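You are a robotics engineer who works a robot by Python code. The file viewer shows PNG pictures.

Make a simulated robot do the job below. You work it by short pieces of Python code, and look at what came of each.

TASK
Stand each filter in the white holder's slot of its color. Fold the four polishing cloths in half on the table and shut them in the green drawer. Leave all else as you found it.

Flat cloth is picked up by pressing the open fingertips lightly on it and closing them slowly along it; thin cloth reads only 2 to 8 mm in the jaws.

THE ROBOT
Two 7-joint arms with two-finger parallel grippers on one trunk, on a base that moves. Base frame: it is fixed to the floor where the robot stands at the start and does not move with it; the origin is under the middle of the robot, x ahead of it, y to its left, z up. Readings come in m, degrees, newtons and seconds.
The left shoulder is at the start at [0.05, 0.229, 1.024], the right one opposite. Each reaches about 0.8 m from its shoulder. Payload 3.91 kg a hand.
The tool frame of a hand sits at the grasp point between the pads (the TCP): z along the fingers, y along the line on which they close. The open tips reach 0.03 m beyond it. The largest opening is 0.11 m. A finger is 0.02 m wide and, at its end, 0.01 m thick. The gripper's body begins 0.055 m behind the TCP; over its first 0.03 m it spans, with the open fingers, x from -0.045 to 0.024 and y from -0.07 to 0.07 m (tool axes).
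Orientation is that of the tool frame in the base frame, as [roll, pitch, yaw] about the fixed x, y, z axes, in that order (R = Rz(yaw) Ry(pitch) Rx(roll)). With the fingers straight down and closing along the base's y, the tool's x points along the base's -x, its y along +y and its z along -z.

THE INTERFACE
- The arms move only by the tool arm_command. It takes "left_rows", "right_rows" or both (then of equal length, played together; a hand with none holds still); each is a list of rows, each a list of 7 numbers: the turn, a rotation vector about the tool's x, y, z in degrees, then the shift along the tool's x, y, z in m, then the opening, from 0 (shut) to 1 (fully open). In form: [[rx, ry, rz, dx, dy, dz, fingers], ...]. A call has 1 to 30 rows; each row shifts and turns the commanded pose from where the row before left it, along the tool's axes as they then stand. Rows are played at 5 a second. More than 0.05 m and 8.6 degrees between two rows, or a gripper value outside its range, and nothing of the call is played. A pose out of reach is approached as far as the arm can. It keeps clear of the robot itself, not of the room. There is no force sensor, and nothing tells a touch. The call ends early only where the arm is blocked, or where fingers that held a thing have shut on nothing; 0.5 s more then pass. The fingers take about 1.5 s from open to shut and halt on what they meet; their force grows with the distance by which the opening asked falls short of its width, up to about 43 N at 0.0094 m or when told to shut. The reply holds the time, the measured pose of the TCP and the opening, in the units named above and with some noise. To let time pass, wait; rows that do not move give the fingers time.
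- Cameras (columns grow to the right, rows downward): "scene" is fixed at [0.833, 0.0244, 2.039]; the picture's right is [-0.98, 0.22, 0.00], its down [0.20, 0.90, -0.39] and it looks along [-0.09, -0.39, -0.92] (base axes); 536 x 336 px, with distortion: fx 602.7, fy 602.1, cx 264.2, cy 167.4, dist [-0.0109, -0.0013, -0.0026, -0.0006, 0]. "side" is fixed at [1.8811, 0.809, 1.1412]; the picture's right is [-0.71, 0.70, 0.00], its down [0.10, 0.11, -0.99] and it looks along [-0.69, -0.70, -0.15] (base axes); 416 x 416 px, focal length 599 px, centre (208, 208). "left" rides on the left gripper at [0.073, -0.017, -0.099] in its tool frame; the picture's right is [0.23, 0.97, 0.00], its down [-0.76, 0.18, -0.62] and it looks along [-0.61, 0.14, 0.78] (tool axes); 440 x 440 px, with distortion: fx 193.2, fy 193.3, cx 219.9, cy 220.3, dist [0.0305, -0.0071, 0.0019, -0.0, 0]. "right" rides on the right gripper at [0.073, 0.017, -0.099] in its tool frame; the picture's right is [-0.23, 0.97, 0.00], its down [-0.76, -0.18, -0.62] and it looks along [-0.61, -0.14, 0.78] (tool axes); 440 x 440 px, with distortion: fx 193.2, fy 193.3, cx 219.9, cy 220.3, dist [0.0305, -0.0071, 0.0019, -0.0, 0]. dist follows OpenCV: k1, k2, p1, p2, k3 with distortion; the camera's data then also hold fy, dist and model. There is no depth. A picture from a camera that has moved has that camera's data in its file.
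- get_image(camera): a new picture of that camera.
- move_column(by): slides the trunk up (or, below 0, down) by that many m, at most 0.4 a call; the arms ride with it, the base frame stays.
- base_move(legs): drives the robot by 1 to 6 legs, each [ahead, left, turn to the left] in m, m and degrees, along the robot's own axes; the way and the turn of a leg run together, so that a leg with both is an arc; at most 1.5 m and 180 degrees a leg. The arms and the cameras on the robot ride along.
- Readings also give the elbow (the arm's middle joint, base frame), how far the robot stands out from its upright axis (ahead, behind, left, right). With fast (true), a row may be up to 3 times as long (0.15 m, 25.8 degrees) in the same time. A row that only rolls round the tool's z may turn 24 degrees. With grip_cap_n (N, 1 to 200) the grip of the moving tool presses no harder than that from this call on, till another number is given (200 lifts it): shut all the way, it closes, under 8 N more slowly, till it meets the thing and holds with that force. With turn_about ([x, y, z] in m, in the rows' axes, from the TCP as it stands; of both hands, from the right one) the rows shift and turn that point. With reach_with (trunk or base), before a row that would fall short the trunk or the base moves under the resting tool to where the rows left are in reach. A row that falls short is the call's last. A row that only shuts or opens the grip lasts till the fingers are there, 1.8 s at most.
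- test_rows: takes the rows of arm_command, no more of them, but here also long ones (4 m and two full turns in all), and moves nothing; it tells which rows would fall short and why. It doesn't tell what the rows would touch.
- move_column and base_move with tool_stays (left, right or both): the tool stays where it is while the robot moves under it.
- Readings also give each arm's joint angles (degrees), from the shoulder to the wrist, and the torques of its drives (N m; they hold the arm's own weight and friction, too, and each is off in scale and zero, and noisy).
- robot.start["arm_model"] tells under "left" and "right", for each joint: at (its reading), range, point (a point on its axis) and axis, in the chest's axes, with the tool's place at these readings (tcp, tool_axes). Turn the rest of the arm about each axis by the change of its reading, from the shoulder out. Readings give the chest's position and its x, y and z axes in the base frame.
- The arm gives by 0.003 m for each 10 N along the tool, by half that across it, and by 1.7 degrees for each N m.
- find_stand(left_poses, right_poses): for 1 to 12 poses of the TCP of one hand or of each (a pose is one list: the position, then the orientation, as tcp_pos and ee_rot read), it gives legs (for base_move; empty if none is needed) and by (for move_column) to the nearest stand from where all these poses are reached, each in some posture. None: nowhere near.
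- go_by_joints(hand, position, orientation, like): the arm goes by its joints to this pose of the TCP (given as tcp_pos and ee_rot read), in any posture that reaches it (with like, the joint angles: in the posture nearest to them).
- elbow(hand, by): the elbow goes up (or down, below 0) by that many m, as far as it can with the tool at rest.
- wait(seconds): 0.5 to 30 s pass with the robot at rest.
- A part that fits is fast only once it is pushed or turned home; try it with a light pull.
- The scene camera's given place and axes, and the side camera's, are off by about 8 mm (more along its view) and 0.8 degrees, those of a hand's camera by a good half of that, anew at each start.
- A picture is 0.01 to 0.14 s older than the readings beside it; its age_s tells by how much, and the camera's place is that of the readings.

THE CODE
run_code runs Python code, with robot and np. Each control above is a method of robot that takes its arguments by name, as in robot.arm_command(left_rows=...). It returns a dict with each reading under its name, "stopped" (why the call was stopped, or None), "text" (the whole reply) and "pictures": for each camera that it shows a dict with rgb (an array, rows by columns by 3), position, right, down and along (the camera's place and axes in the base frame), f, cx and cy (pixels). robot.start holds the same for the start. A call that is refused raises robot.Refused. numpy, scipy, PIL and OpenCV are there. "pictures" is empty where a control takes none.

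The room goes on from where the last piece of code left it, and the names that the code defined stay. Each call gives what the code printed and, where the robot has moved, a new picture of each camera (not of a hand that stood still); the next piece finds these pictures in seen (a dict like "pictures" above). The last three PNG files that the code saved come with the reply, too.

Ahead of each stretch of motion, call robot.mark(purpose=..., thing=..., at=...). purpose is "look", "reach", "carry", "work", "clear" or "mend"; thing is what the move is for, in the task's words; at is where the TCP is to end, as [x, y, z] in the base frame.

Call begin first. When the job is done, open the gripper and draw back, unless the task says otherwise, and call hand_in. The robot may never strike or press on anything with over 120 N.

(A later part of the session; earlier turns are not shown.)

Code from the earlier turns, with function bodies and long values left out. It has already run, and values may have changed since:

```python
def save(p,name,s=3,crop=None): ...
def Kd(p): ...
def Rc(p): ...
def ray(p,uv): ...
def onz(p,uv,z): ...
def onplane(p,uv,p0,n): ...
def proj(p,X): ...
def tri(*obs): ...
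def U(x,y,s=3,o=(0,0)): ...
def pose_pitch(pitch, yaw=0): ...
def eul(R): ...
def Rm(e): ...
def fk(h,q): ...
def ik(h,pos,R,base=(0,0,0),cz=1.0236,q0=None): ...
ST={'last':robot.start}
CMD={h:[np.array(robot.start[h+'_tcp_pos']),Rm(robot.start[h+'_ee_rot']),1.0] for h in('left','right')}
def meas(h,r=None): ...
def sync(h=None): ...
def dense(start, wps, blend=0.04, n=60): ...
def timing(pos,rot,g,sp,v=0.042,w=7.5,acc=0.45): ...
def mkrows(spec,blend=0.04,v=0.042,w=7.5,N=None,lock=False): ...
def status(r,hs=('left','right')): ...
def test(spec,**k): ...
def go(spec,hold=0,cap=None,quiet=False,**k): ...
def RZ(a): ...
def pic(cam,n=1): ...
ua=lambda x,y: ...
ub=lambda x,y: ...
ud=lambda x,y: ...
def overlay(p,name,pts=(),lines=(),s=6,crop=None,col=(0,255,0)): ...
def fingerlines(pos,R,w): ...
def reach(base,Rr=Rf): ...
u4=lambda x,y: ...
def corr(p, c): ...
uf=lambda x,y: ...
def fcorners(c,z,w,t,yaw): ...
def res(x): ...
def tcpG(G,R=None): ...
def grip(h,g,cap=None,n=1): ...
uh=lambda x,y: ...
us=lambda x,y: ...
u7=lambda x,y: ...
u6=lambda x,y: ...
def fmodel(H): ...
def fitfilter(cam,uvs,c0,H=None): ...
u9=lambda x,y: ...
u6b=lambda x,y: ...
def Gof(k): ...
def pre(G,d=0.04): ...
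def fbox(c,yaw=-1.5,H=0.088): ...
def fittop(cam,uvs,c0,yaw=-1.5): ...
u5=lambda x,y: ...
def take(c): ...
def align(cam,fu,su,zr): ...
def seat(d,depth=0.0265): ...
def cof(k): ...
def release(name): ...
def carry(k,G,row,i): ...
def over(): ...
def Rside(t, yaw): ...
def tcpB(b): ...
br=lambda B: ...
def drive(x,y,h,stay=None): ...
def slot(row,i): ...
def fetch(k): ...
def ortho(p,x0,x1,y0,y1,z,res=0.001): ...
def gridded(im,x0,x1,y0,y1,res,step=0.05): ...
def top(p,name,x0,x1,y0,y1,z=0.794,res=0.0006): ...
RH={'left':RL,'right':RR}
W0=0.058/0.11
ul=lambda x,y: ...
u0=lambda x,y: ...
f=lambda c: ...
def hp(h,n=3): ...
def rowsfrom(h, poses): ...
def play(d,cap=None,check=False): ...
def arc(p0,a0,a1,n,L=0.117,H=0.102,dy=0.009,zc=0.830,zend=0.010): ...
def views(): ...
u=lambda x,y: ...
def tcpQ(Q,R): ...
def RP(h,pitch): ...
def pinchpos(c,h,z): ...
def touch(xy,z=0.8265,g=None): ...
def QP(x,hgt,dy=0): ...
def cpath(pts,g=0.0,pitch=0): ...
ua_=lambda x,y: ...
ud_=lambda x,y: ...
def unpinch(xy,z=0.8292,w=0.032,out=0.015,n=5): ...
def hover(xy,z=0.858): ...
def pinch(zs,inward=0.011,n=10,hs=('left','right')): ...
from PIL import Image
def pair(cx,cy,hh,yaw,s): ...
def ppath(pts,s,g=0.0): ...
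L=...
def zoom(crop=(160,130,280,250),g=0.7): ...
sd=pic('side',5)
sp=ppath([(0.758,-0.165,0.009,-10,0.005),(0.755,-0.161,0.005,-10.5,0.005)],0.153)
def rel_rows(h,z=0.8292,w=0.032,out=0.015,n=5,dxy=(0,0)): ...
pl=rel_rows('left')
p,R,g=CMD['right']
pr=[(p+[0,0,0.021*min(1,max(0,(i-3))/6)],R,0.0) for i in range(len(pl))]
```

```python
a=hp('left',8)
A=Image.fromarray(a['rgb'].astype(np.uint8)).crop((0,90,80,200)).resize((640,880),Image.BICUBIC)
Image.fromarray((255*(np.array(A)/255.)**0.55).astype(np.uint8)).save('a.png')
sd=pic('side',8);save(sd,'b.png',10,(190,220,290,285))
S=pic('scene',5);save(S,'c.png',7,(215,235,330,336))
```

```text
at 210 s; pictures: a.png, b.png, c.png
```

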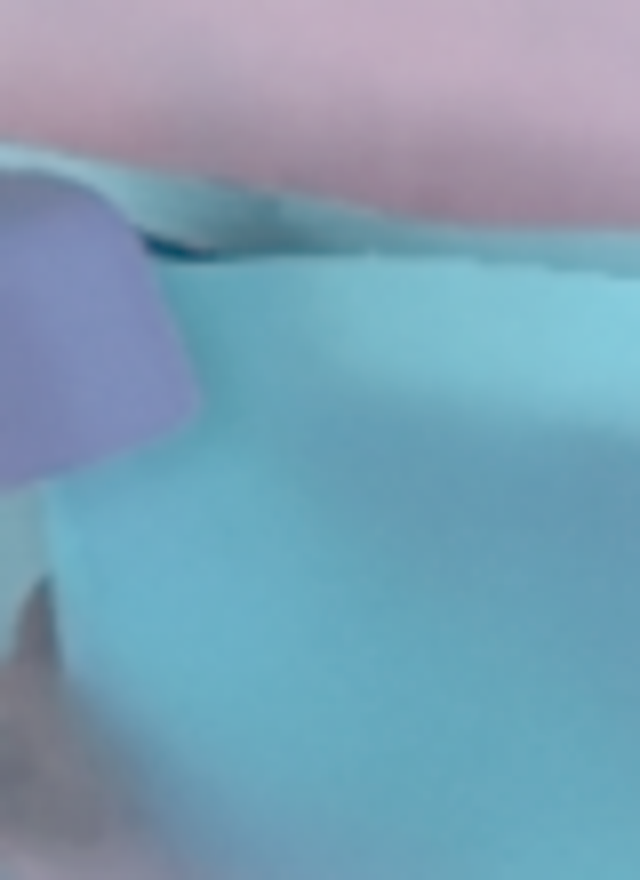

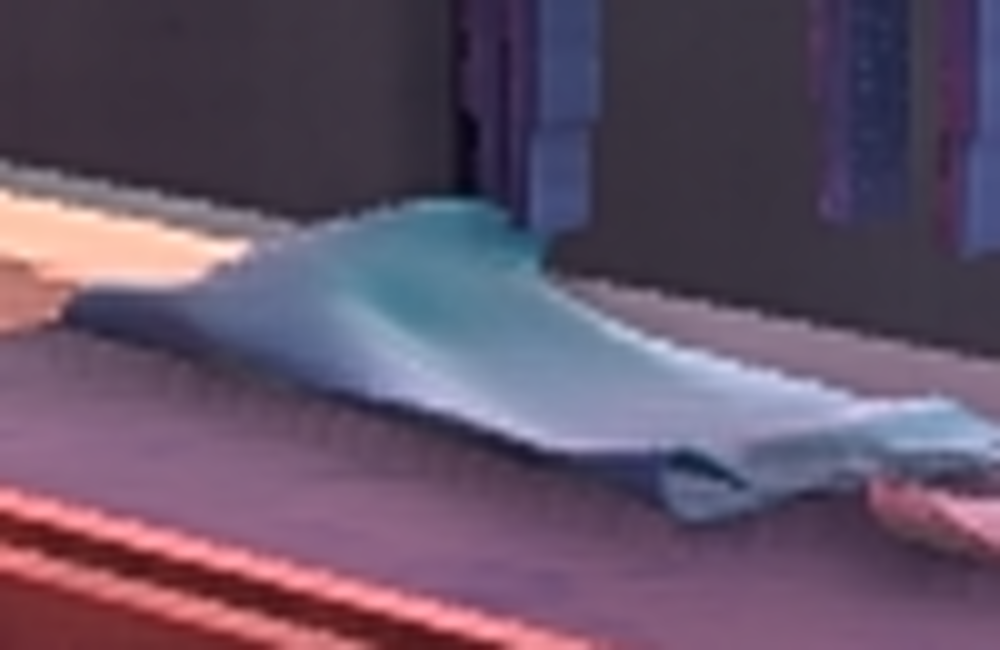

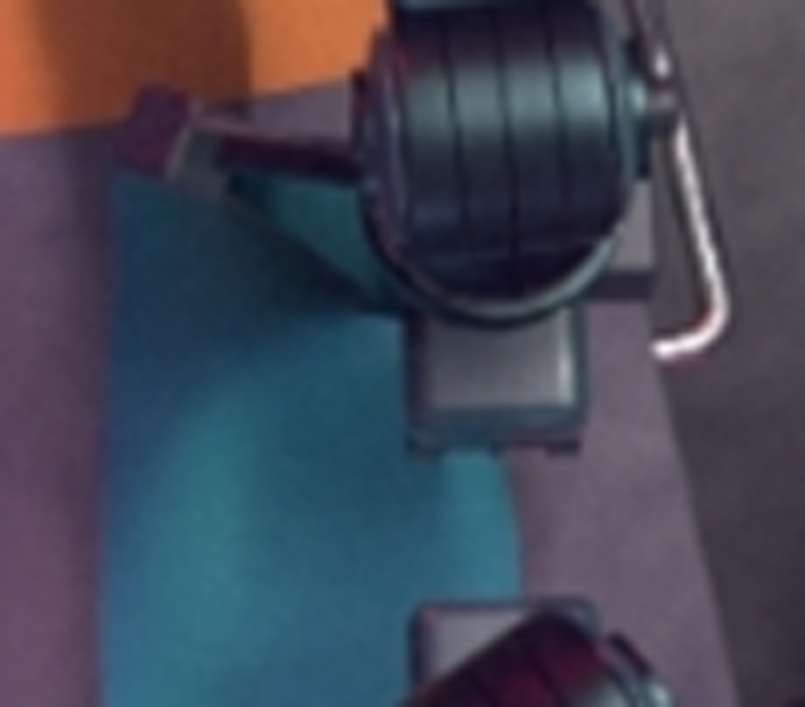

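```python
from scipy.spatial.transform import Rotation as Rot
print([ (j['range']) for j in robot.start['arm_model']['right']['joints']] if 'joints' in robot.start['arm_model']['right'] else robot.start['arm_model']['right'])
p,R,g=CMD['right'];tip=p+0.03*R[:,2]
ax=RZ(-10.5)@np.array([1,0,0.])
for ang in (25,18,12):
    R2=Rot.from_rotvec(-np.radians(ang)*ax).as_matrix()@R
    tip2=tip+np.array([0.001,0.004,0.017]);p2=tip2-0.03*R2[:,2]
    pl,Rl,gl=CMD['left']
    sp={'right':[(p2,R2,0.0)],'left':[(pl+[0.0,0.105,0.03],RH['left'],W0)]}
    t=test(sp,v=0.025,lock=True);print(ang,R2[:,2],p2,t['text'][:300])
```

```text
{'at': [134.08, 83.14, -119.1, 123.83, -77.74, 99.64, -139.69], 'range': [[-66.0, 170.0], [-23.0, 147.0], [-147.0, 147.0], [2.0, 144.0], [-164.0, 164.0], [-115.0, 115.0], [-172.0, 172.0]], 'point': [[0.05, -0.1646, 0.0], [0.05, -0.229, 0.0], [0.058, -0.3213, 0.0077], [0.0958, -0.5347, 0.0309], [0.1801, -0.4886, 0.0509], [0.3333, -0.3582, 0.0845], [0.3332, -0.3583, 0.0295]], 'axis': [[0.0, -1.0, 0.0], [0.6956, 0.0, -0.7184], [0.0859, -0.9928, 0.0831], [-0.2609, 0.0581, 0.9636], [0.7509, 0.6395, 0.1647], [-0.6482, 0.7614, -0.001], [-0.0015, -0.0026, -1.0]], 'slides': [False, False, False, False, False, False, False], 'tcp': [0.333, -0.3587, -0.1055], 'tool_axes': [[-1.0, -0.0017, 0.0015], [-0.0017, 1.0, -0.0026], [-0.0015, -0.0026, -1.0]]}
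7 rows: every row is in reach
25 [-0.077  -0.4155 -0.9063] [ 0.7444 -0.2198  0.8702] every row is in reach
7 rows: every row is in reach
18 [-0.0563 -0.3038 -0.9511] [ 0.7437 -0.2231  0.8715] every row is in reach
7 rows: every row is in reach
12 [-0.0379 -0.2044 -0.9781] [ 0.7432 -0.2261  0.8723] every row is in reach
at 210 s; pictures: scene, side
```

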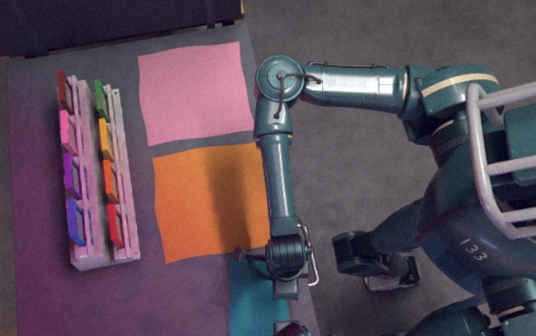

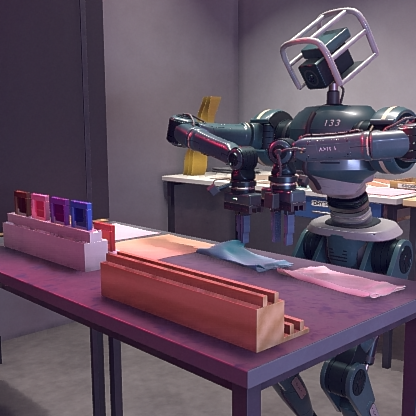

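```python
robot.mark(purpose='mend',thing='teal polishing cloth corner',at=[0.744,-0.22,0.87])
R2=Rot.from_rotvec(-np.radians(25)*ax).as_matrix()@R
tip2=tip+np.array([0.001,0.004,0.017]);p2=tip2-0.03*R2[:,2]
sp={'right':[(p2,R2,0.0)],'left':[(pl+[0.0,0.105,0.03],RH['left'],W0)]}
r=go(sp,v=0.022,lock=True)
zoom(crop=(140,90,300,250),g=0.55)
top(hp('left'),'b.png',0.68,0.88,-0.30,0.0,z=0.7995,res=0.0003);top(hp('right'),'c.png',0.68,0.88,-0.36,-0.12,z=0.7995,res=0.0003)
```

```text
t 211.6 stopped None base [0.3396, -0.2137, 0.3] chest z 1.087
  right [ 0.7443 -0.2202  0.8704] [154.9, 0.1, -10.4] w 0.0018 err mm [-0.1 -0.4  0.2] deg [-0.1  0.1  0.1] q [98, 0, -108, 85, -78, 98, 92]
  left [0.7713 0.0334 0.9092] [179.8, -0.2, 178.3] w 0.0577 err mm [-0.4 -0.6 -0. ] deg [ 0.2  0.2 -0.2] q [94, 56, -93, 110, 93, -90, 52]
at 212 s; pictures: scene, right, left, side, a.png, b.png, c.png
```

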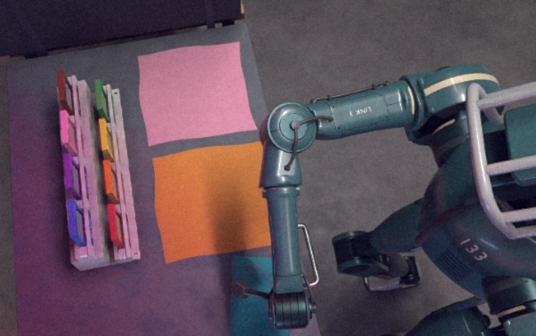

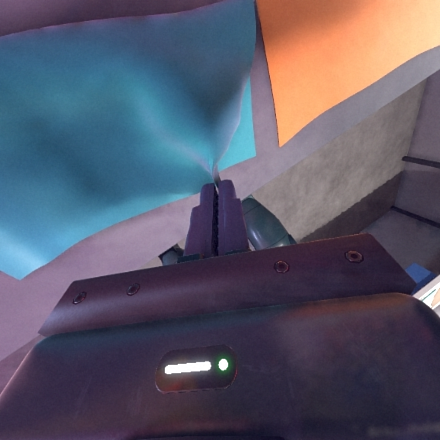

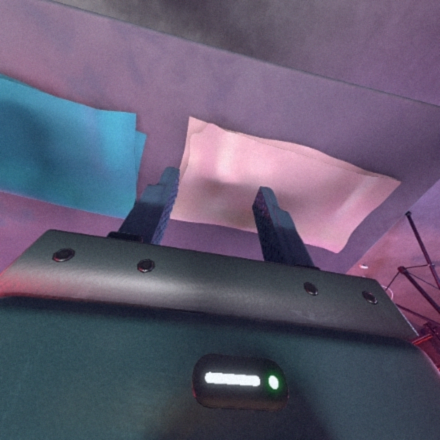

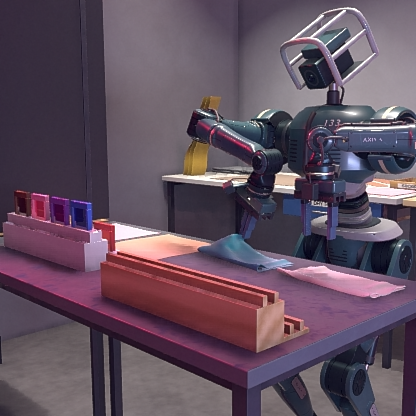

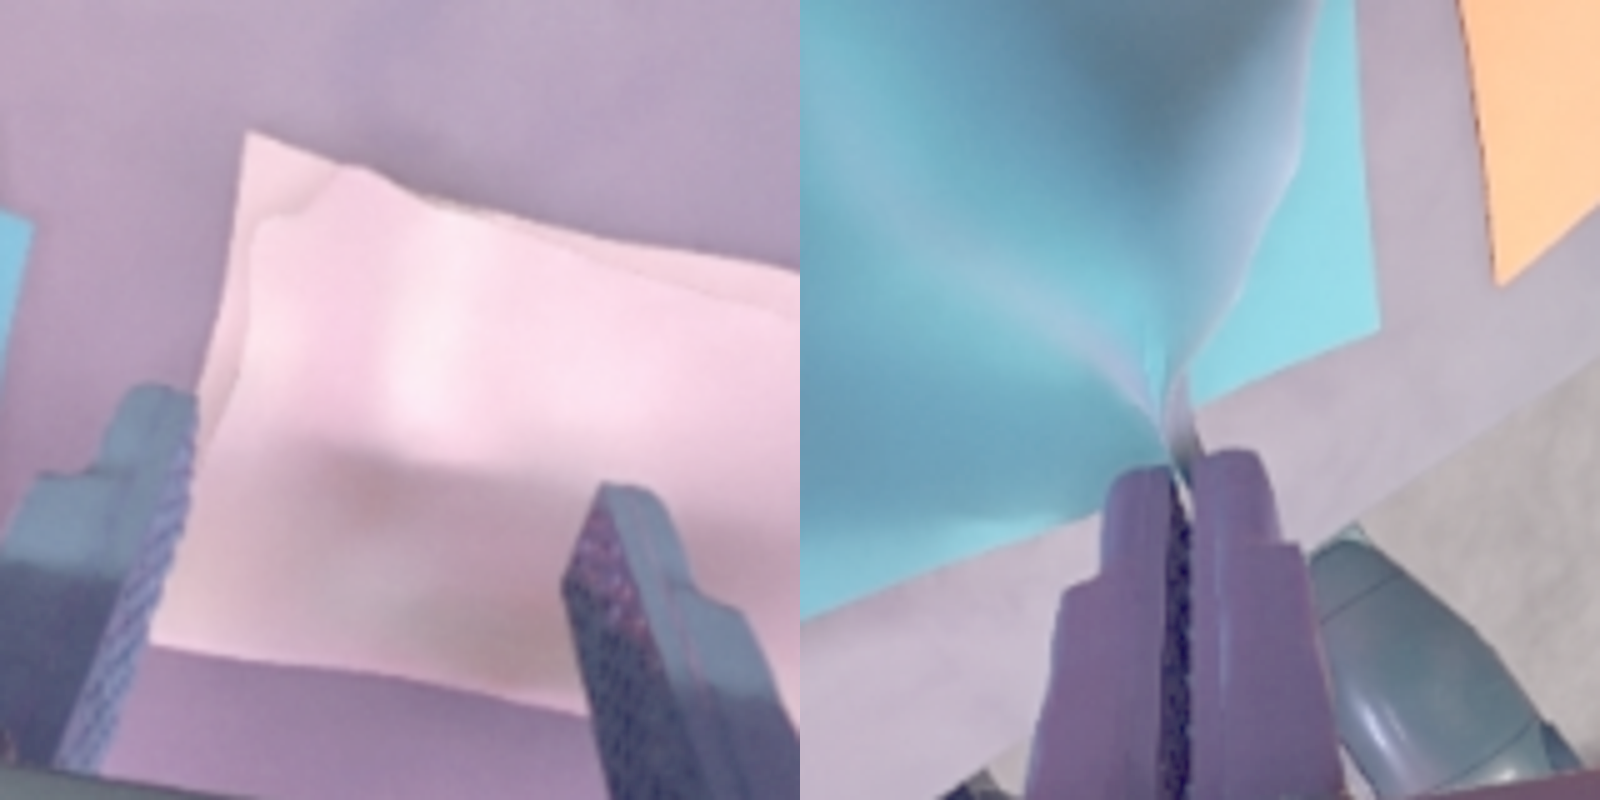

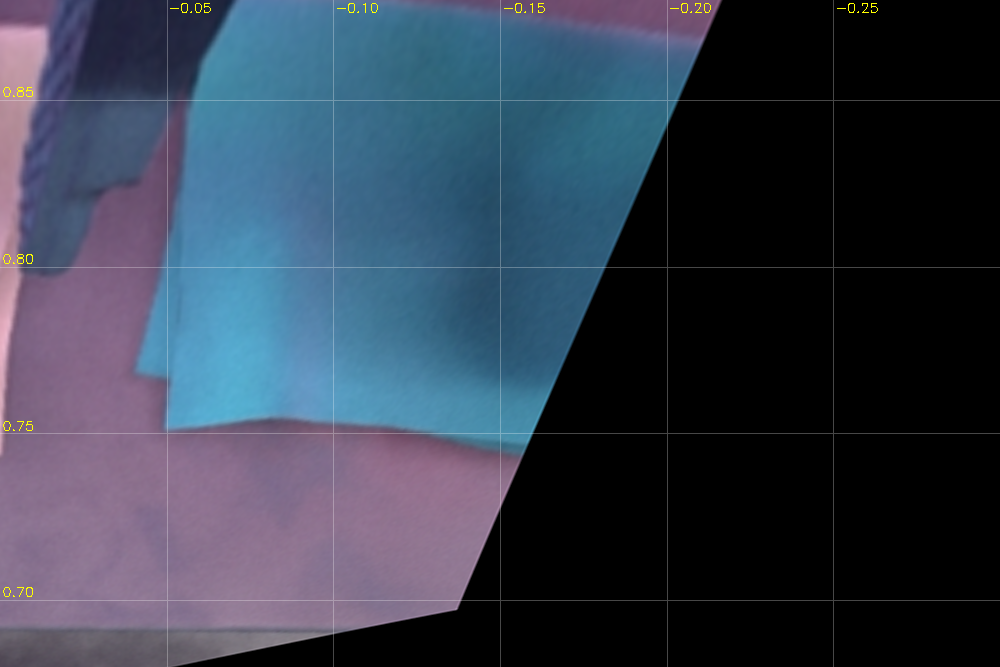

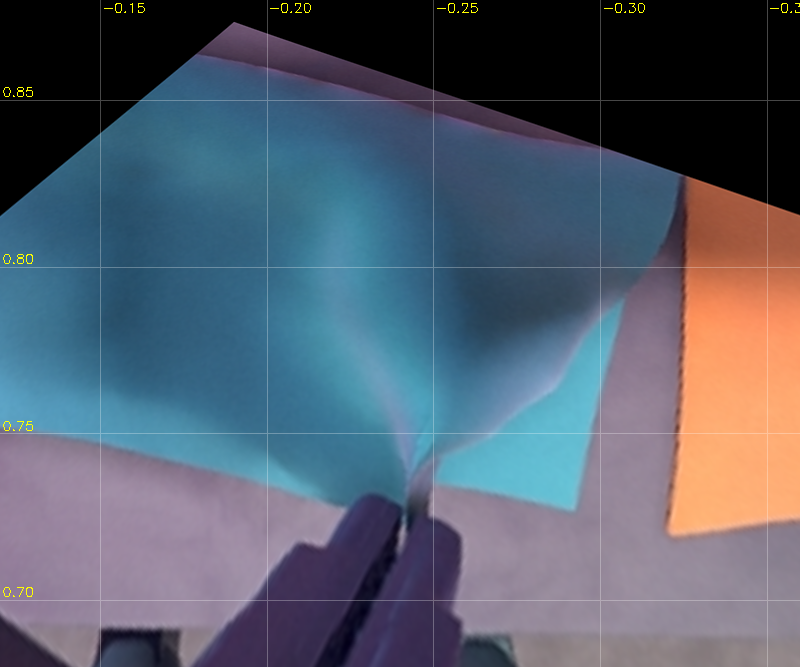

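```python
tip3=np.array([0.746,-0.224,0.7995+0.010]);p3=tip3-0.03*R2[:,2]
tip3a=np.array([0.744,-0.236,0.7995+0.026]);p3a=tip3a-0.03*R2[:,2]
print(tip2)
r=go({'right':[(p3a,R2,0.0),(p3,R2,0.0,0.006)]},v=0.01,blend=0.003)
zoom(crop=(140,90,300,250),g=0.55)
top(hp('left'),'b.png',0.68,0.88,-0.30,0.0,z=0.7995,res=0.0003);top(hp('right'),'c.png',0.68,0.88,-0.36,-0.12,z=0.7995,res=0.0003)
```

```text
[ 0.7421 -0.2322  0.843 ]
t 213.4 stopped None base [0.3396, -0.2137, 0.3] chest z 1.087
  right [ 0.7481 -0.2119  0.8372] [154.6, 0.1, -10.5] w 0.0018 err mm [-0.2 -0.4  0.5] deg [-0.4  0.2  0. ] q [95, -2, -110, 81, -81, 96, 91]
at 213 s; pictures: scene, right, side, a.png, b.png, c.png
```

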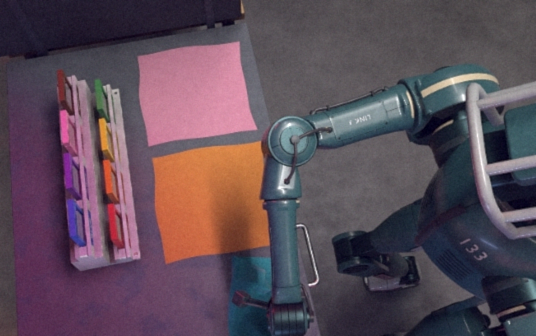

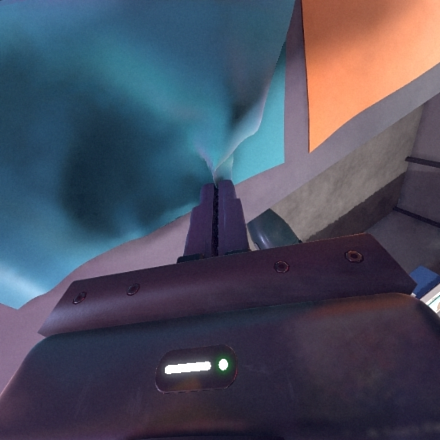

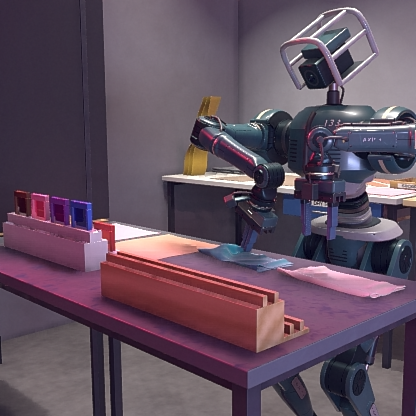

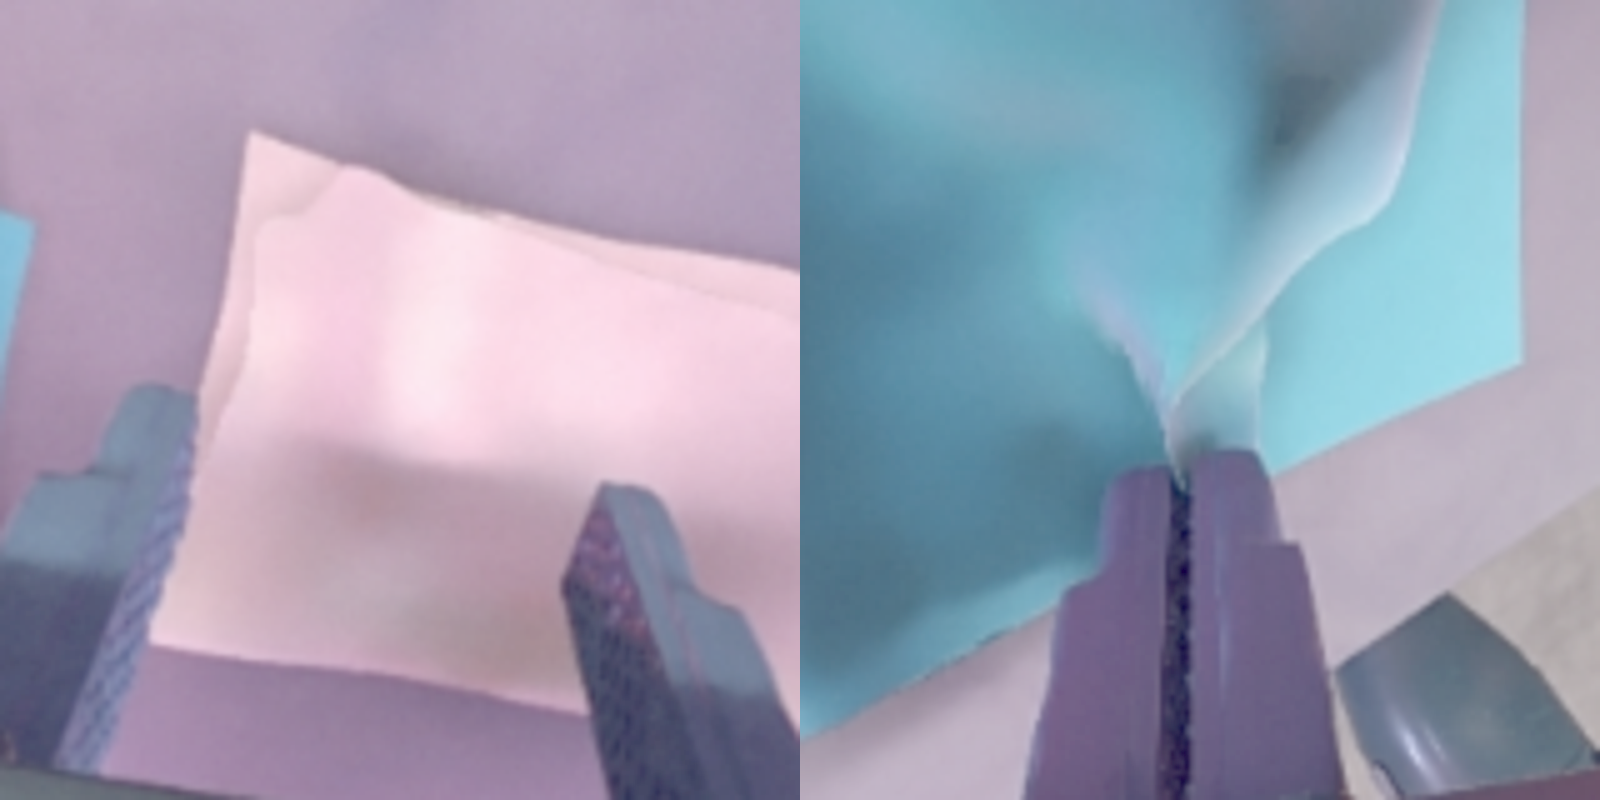

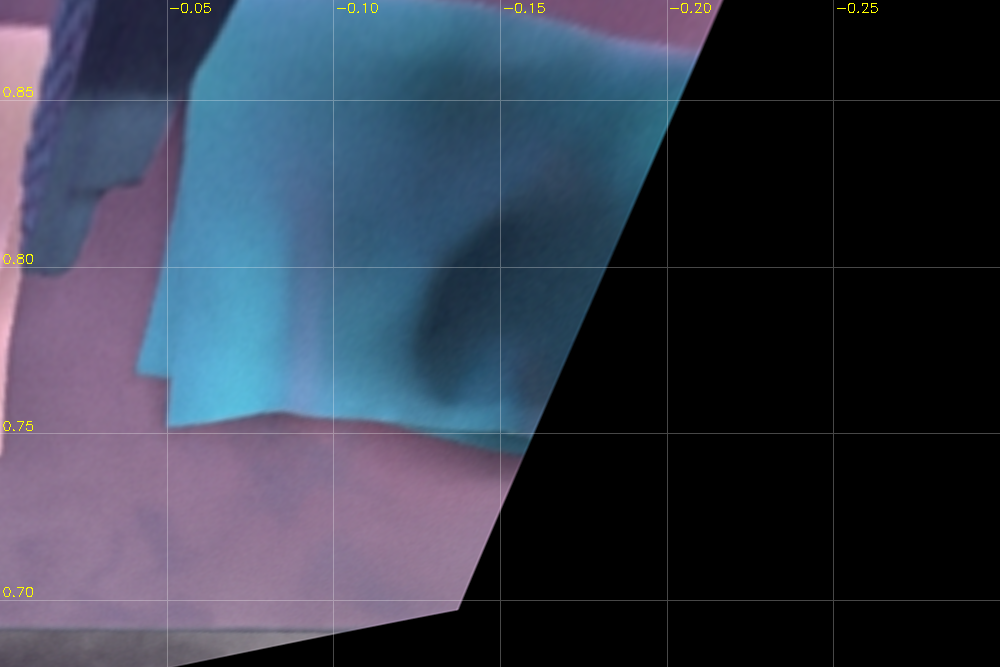

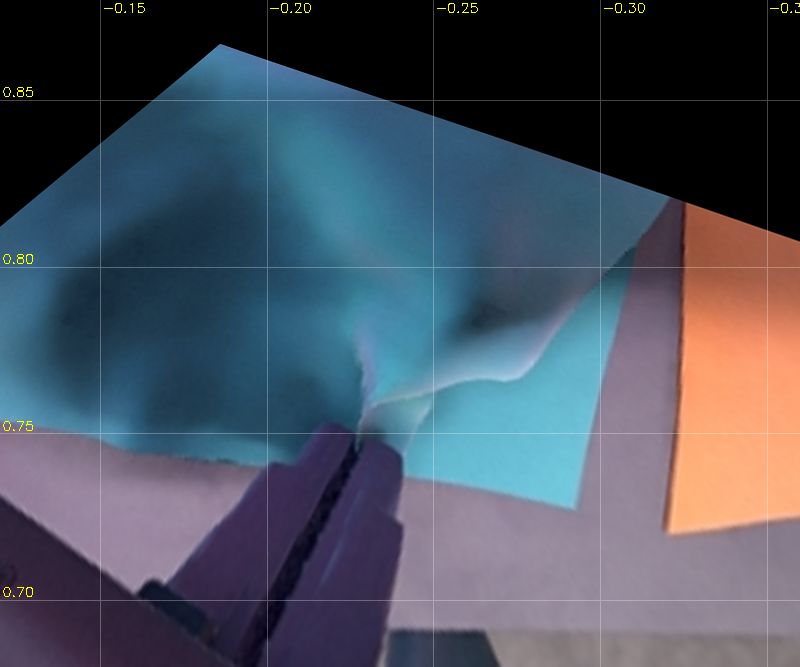

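```python
robot.mark(purpose='work',thing='teal polishing cloth',at=[0.742,-0.258,0.879])
ps=[]
for i in range(1,7):
    f=i/6;Ri=Rot.from_rotvec(-np.radians(25*(1-f))*ax).as_matrix()@R
    tp=tip3+f*(np.array([0.744,-0.238,0.7995+0.006])-tip3)
    ps.append((tp-0.03*Ri[:,2],Ri,0.0))
keep=CMD['right'];CMD['right']=list(ps[-1]);ps2=rel_rows('right',z=0.8302,w=0.036,out=0.018,n=6);CMD['right']=keep
r=play({'right':ps+ps2},check=True)
zoom(crop=(140,60,300,220),g=0.6)
top(hp('right'),'c.png',0.68,0.88,-0.36,-0.12,z=0.7995,res=0.0003)
```

```text
t 217.6 stopped None base [0.3396, -0.2137, 0.3] chest z 1.0817
  right [ 0.7411 -0.2558  0.8802] [-179.8, 0.1, -10.2] w 0.0357 err mm [ 0.4 -0.1 -0. ] deg [0.2 0.1 0.3] q [100, 23, -103, 107, -84, 78, 92]
at 218 s; pictures: scene, right, side, a.png, c.png
```

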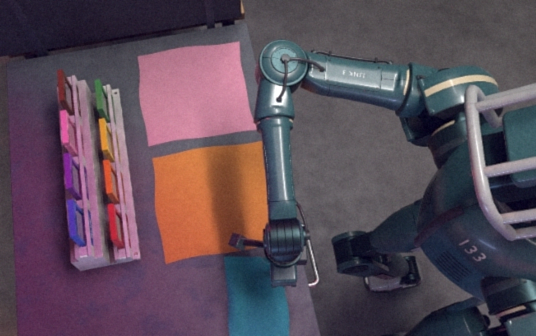

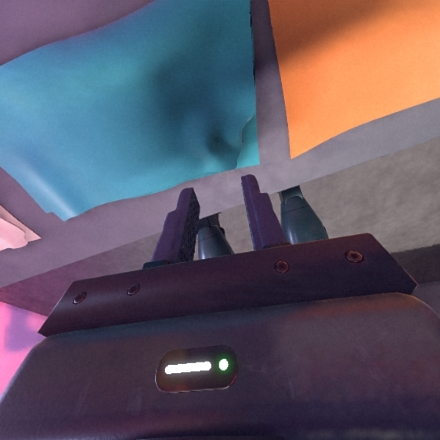

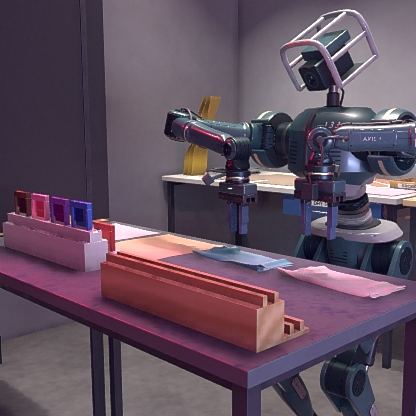

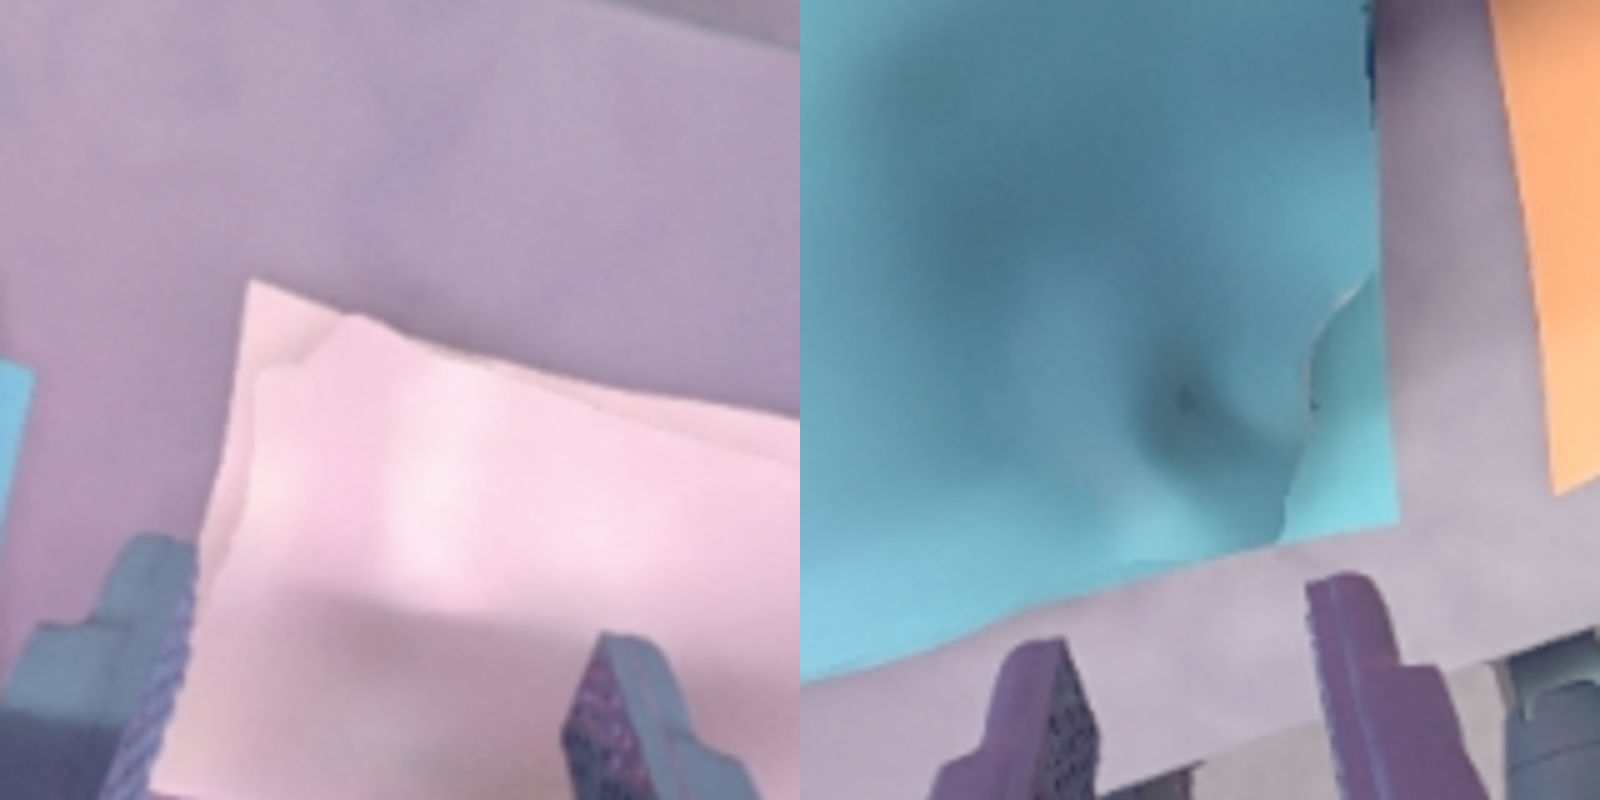

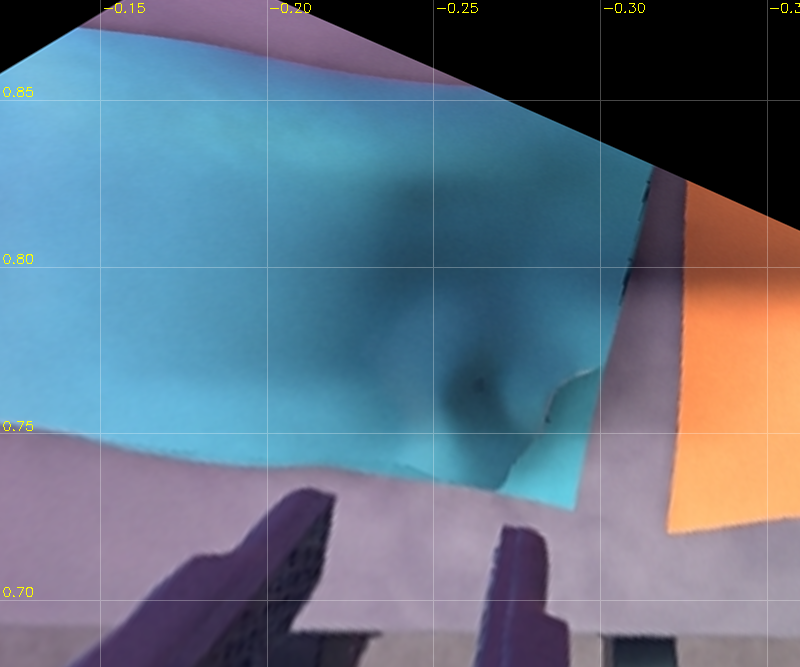

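```python
r=ST['last'];print({k:v for k,v in r.items() if 'elbow' in k or 'stands' in k or 'out' in k})
S=pic('scene',5);top(S,'b.png',0.60,1.02,-1.0,-0.25,z=0.7995,res=0.0006)
```

```text
{'left_elbow': [0.5782, 0.2619, 1.105], 'right_elbow': [0.679, -0.5449, 1.1281], "right joints allow a turn about the tool's z of": [80.0, -260.0], 'stands out': [0.5, 0.3, 0.54, 0.39]}
at 218 s; pictures: b.png
```

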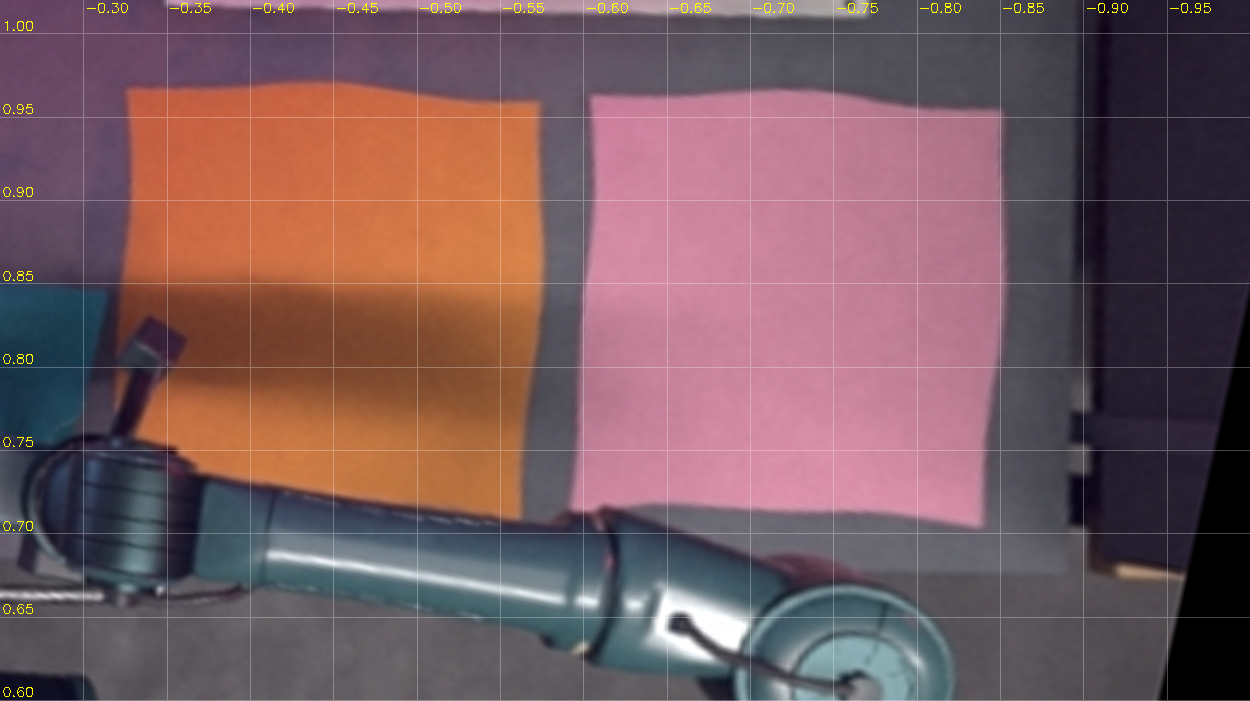

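```python
def segdist(a,b,c):
    a,b,c=map(np.array,(a,b,c));t=np.clip((c-a)@(b-a)/((b-a)@(b-a)),0,1);return np.linalg.norm(a+t*(b-a)-c)
print([k for k in ST['last'].keys()])
for base in [(0.37,-0.41,-20),(0.36,-0.43,-20),(0.38,-0.41,-26)]:
    print(base)
    for nm,yl,yr in(('orange',-0.36,-0.53),('pink1',-0.635,-0.80)):
        for x,hh in((0.725,0),(0.69,0.245),(0.823,0.085)):
            out=[]
            for h,y,q0 in(('left',yl,[88,36,-98,106,86,-81,60]),('right',yr,[95,19,-105,103,-89,76,94])):
                q,e=ik(h,[x,y,0.83+hh],RH[h],base,1.083,q0)
                pts=[RZ(base[2])@p+[base[0],base[1],1.083] for p in fk(h,q)[2]]
                el,wr=pts[3],pts[5]
                out.append(f"{h[0]} e={e:.1f} q={np.round(q).astype(int).tolist()} elb={np.round(el,2)}"+(f" clr={min(segdist(el[:2],wr[:2],c) for c in([0.68,-0.905],[0.76,-0.895])):.3f}" if h=='right' else ''))
            print(' ',nm,x,hh,' | '.join(out))
```

```text
['stopped', 'text', 'time_s', 'left_tcp_pos', 'left_ee_rot', 'left_grip_width', 'left_joint angles', 'left_joint torques', 'left_elbow', 'right_tcp_pos', 'right_ee_rot', 'right_grip_width', 'right_joint angles', 'right_joint torques', 'right_elbow', "right joints allow a turn about the tool's z of", 'trunk travel left (down, up)', 'robot x, y, heading', 'stands out', 'chest position', 'chest axes', 'pictures']
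(0.37, -0.41, -20)
  orange 0.725 0 l e=0.0 q=[85, 52, -100, 133, 79, -82, 101] elb=[ 0.77 -0.07  1.06] | r e=0.0 q=[93, 13, -105, 104, -90, 75, 72] elb=[ 0.61 -0.8   1.1 ] clr=0.130
  orange 0.69 0.245 l e=0.0 q=[122, 48, -83, 128, 126, -100, 103] elb=[ 0.75 -0.07  1.2 ] | r e=0.0 q=[114, 17, -81, 103, -64, 99, 72] elb=[ 0.57 -0.8   1.21] clr=0.148
  orange 0.823 0.085 l e=0.0 q=[97, 52, -94, 115, 94, -90, 82] elb=[ 0.77 -0.06  1.11] | r e=0.0 q=[98, 5, -97, 79, -81, 86, 54] elb=[ 0.62 -0.76  1.12] clr=0.159
  pink1 0.725 0 l e=0.0 q=[85, -1, -96, 82, 86, -83, 102] elb=[ 0.78 -0.34  1.06] | r e=0.0 q=[95, 50, -109, 100, -89, 75, 31] elb=[ 0.46 -0.93  1.1 ] clr=0.075
  pink1 0.69 0.245 l e=0.0 q=[114, -4, -83, 78, 112, -99, 103] elb=[ 0.75 -0.35  1.21] | r e=0.0 q=[114, 52, -89, 99, -71, 108, 31] elb=[ 0.43 -0.93  1.17] clr=0.090
  pink1 0.823 0.085 l e=0.0 q=[94, 0, -92, 65, 94, -90, 84] elb=[ 0.78 -0.34  1.1 ] | r e=0.0 q=[98, 34, -100, 74, -82, 87, 21] elb=[ 0.53 -0.88  1.12] clr=0.062
(0.36, -0.43, -20)
  orange 0.725 0 l e=0.0 q=[86, 56, -100, 133, 79, -82, 96] elb=[ 0.75 -0.06  1.07] | r e=0.0 q=[93, 9, -105, 100, -90, 76, 72] elb=[ 0.61 -0.8   1.09] clr=0.130
  orange 0.69 0.245 l e=0.0 q=[121, 53, -83, 128, 125, -102, 99] elb=[ 0.73 -0.07  1.19] | r e=0.0 q=[114, 12, -82, 99, -64, 99, 72] elb=[ 0.57 -0.8   1.21] clr=0.147
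  orange 0.823 0.085 l e=0.0 q=[97, 55, -94, 115, 94, -90, 78] elb=[ 0.75 -0.07  1.1 ] | r e=0.0 q=[98, 1, -96, 74, -81, 86, 53] elb=[ 0.62 -0.75  1.12] clr=0.162
  pink1 0.725 0 l e=0.0 q=[86, 3, -96, 86, 86, -83, 102] elb=[ 0.78 -0.34  1.06] | r e=0.0 q=[95, 46, -108, 100, -89, 75, 34] elb=[ 0.47 -0.94  1.1 ] clr=0.071
  pink1 0.69 0.245 l e=0.0 q=[114, 1, -84, 82, 113, -99, 103] elb=[ 0.75 -0.34  1.21] | r e=0.0 q=[114, 49, -88, 99, -71, 107, 34] elb=[ 0.44 -0.94  1.17] clr=0.087
  pink1 0.823 0.085 l e=0.0 q=[94, 4, -92, 69, 95, -90, 83] elb=[ 0.78 -0.34  1.1 ] | r e=0.0 q=[98, 31, -100, 73, -82, 87, 23] elb=[ 0.54 -0.89  1.12] clr=0.057
(0.38, -0.41, -26)
  orange 0.725 0 l e=0.0 q=[85, 60, -100, 140, 77, -83, 106] elb=[ 0.79 -0.07  1.06] | r e=0.0 q=[93, 7, -104, 101, -90, 76, 69] elb=[ 0.59 -0.79  1.09] clr=0.143
  orange 0.69 0.245 l e=0.0 q=[124, 54, -82, 133, 130, -101, 108] elb=[ 0.78 -0.08  1.2 ] | r e=0.0 q=[114, 11, -80, 100, -64, 99, 69] elb=[ 0.56 -0.8   1.21] clr=0.162
  orange 0.823 0.085 l e=0.0 q=[97, 62, -94, 123, 94, -90, 86] elb=[ 0.79 -0.06  1.1 ] | r e=0.0 q=[98, -2, -96, 74, -81, 86, 51] elb=[ 0.61 -0.75  1.12] clr=0.173
  pink1 0.725 0 l e=0.0 q=[86, 6, -96, 90, 86, -83, 109] elb=[ 0.81 -0.35  1.06] | r e=0.0 q=[94, 42, -107, 96, -88, 75, 29] elb=[ 0.46 -0.92  1.1 ] clr=0.078
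  pink1 0.69 0.245 l e=0.0 q=[115, 3, -85, 85, 114, -98, 109] elb=[ 0.78 -0.35  1.21] | r e=0.0 q=[113, 45, -88, 96, -71, 106, 29] elb=[ 0.43 -0.92  1.17] clr=0.092
  pink1 0.823 0.085 l e=0.0 q=[95, 9, -93, 76, 95, -89, 91] elb=[ 0.82 -0.33  1.11] | r e=0.0 q=[97, 26, -99, 69, -82, 87, 18] elb=[ 0.53 -0.87  1.12] clr=0.070
at 218 s; pictures: none, as the robot has not moved
```

```python
robot.mark(purpose='reach',thing='orange polishing cloth',at=[0.735,-0.351,0.858])
r=drive(0.365,-0.385,-20)
print(r['right_elbow'],r['left_elbow'])
xy={'left':[0.737,-0.351],'right':[0.727,-0.533]}
t=test({h:[(np.r_[xy[h],0.858],RH[h],W0)] for h in xy},lock=True,v=0.025);print(t['text'][:200])
if 'every row is in reach' in t['text']:
    a,b=hover(xy);print(ST['last']['right_elbow'])
```

```text
t 219.7 stopped None base [0.3656, -0.3816, -20.1] chest z 1.0817
  left [ 0.856  -0.2994  0.9091] [179.8, -0.2, 158.2] w 0.0577 err mm [0. 0. 0.] deg [0. 0. 0.] q [98, 56, -96, 110, 94, -89, 52]
  right [ 0.7272 -0.5604  0.8796] [-179.8, 0.1, -30.3] w 0.0357 err mm [0. 0. 0.] deg [0. 0. 0.] q [100, 23, -103, 107, -84, 78, 92]
[0.5699, -0.8111, 1.128] [0.7531, -0.0179, 1.105]
8 rows: every row is in reach
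every row is in reach
t 222.3 stopped None base [0.3656, -0.382, -20.1] chest z 1.0821
  left [ 0.7371 -0.3518  0.8583] [-179.9, 0.2, 178.6] w 0.0577 err mm [ 0.1 -0.8  0.3] deg [-0.1 -0.2  0.1] q [92, 48, -99, 129, 86, -83, 100]
  right [ 0.7274 -0.5329  0.8587] [179.9, -0.1, -1.6] w 0.057 err mm [0.4 0.1 0.7] deg [-0.1 -0.1 -0.1] q [97, 19, -103, 105, -87, 78, 67]
[0.588, -0.791, 1.1121]
at 222 s; pictures: scene, right, left, side, b.png, c.png
```

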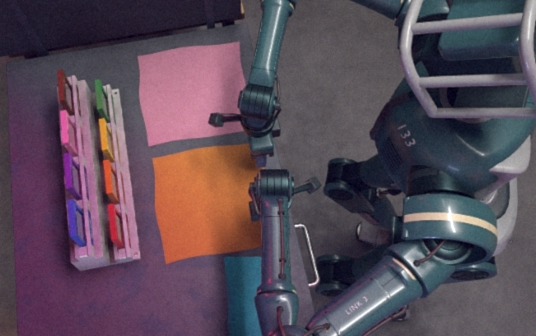

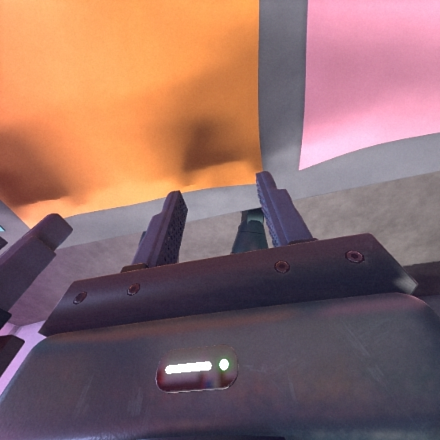

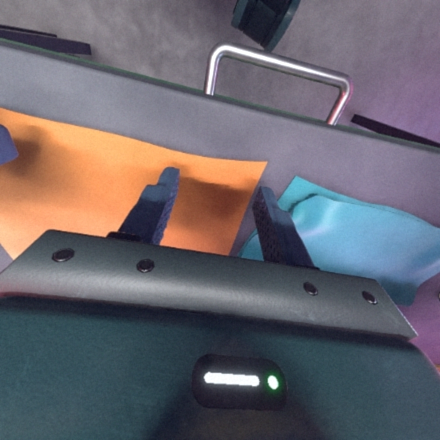

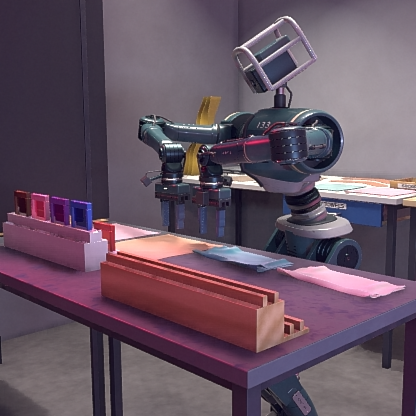

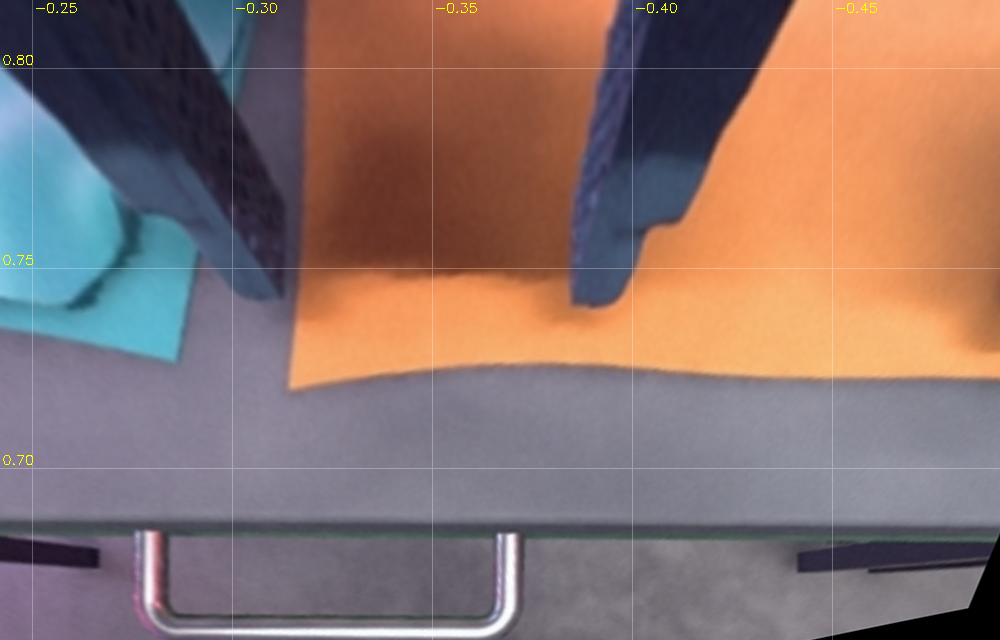

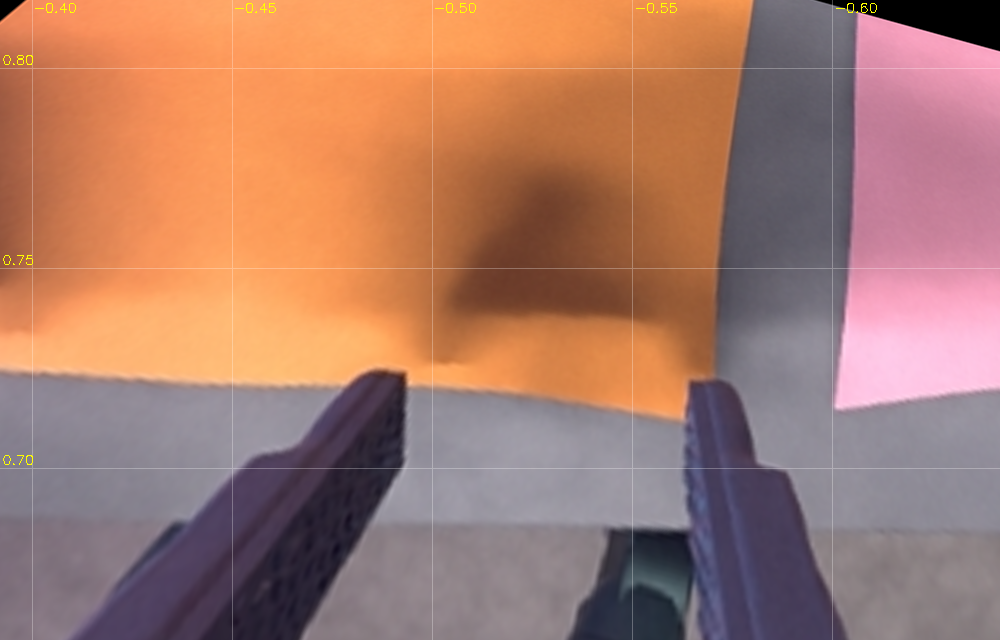

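```python
robot.mark(purpose='reach',thing='orange polishing cloth',at=[0.733,-0.363,0.829])
def touch2(xy,zs,Rs=None,g=W0):
    Rs=Rs or RH
    spec={h:[(np.r_[xy[h],zs[h]+0.016],Rs[h],g,0.02),(np.r_[xy[h],zs[h]],Rs[h],g,0.008)] for h in xy}
    r=go(spec,blend=0.008,lock=True)
    return {h:meas(h)[0][2] for h in xy}
xy={'left':[0.7335,-0.3515],'right':[0.7245,-0.5355]};zs={'left':0.8247,'right':0.8262}
zm=touch2(xy,zs);print(zm)
if all(0.0035<zm[h]-zs[h]<0.006 for h in zs):
    r=pinch(zs,inward=0.0125,n=10)
zoom()
```

```text
t 223.5 stopped None base [0.3655, -0.382, -20.1] chest z 1.0824
  left [ 0.7338 -0.352   0.8294] [179.9, 0.5, 178.6] w 0.0577 err mm [ 0.3 -0.5  4.7] deg [ 0.1 -0.5  0.1] q [88, 47, -102, 128, 80, -81, 100]
  right [ 0.7241 -0.5358  0.8305] [179.9, -0.3, -1.7] w 0.057 err mm [-0.4 -0.3  4.3] deg [-0.1 -0.3 -0.2] q [94, 19, -106, 105, -90, 75, 68]
{'left': np.float64(0.8294), 'right': np.float64(0.8305)}
t 226.0 stopped None base [0.3656, -0.382, -20.1] chest z 1.0819
  left [ 0.7335 -0.364   0.8297] [179.6, 0.3, 178.5] w 0.0024 err mm [ 0.3 -0.   5. ] deg [ 0.4 -0.3  0. ] q [88, 44, -101, 127, 81, -81, 102]
  right [ 0.725  -0.5246  0.8305] [179.7, -0.6, -1.8] w 0.0024 err mm [ 0.2 -1.6  4.3] deg [-0.3 -0.6 -0.3] q [94, 17, -105, 105, -91, 75, 69]
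at 226 s; pictures: scene, right, left, side, a.png
```

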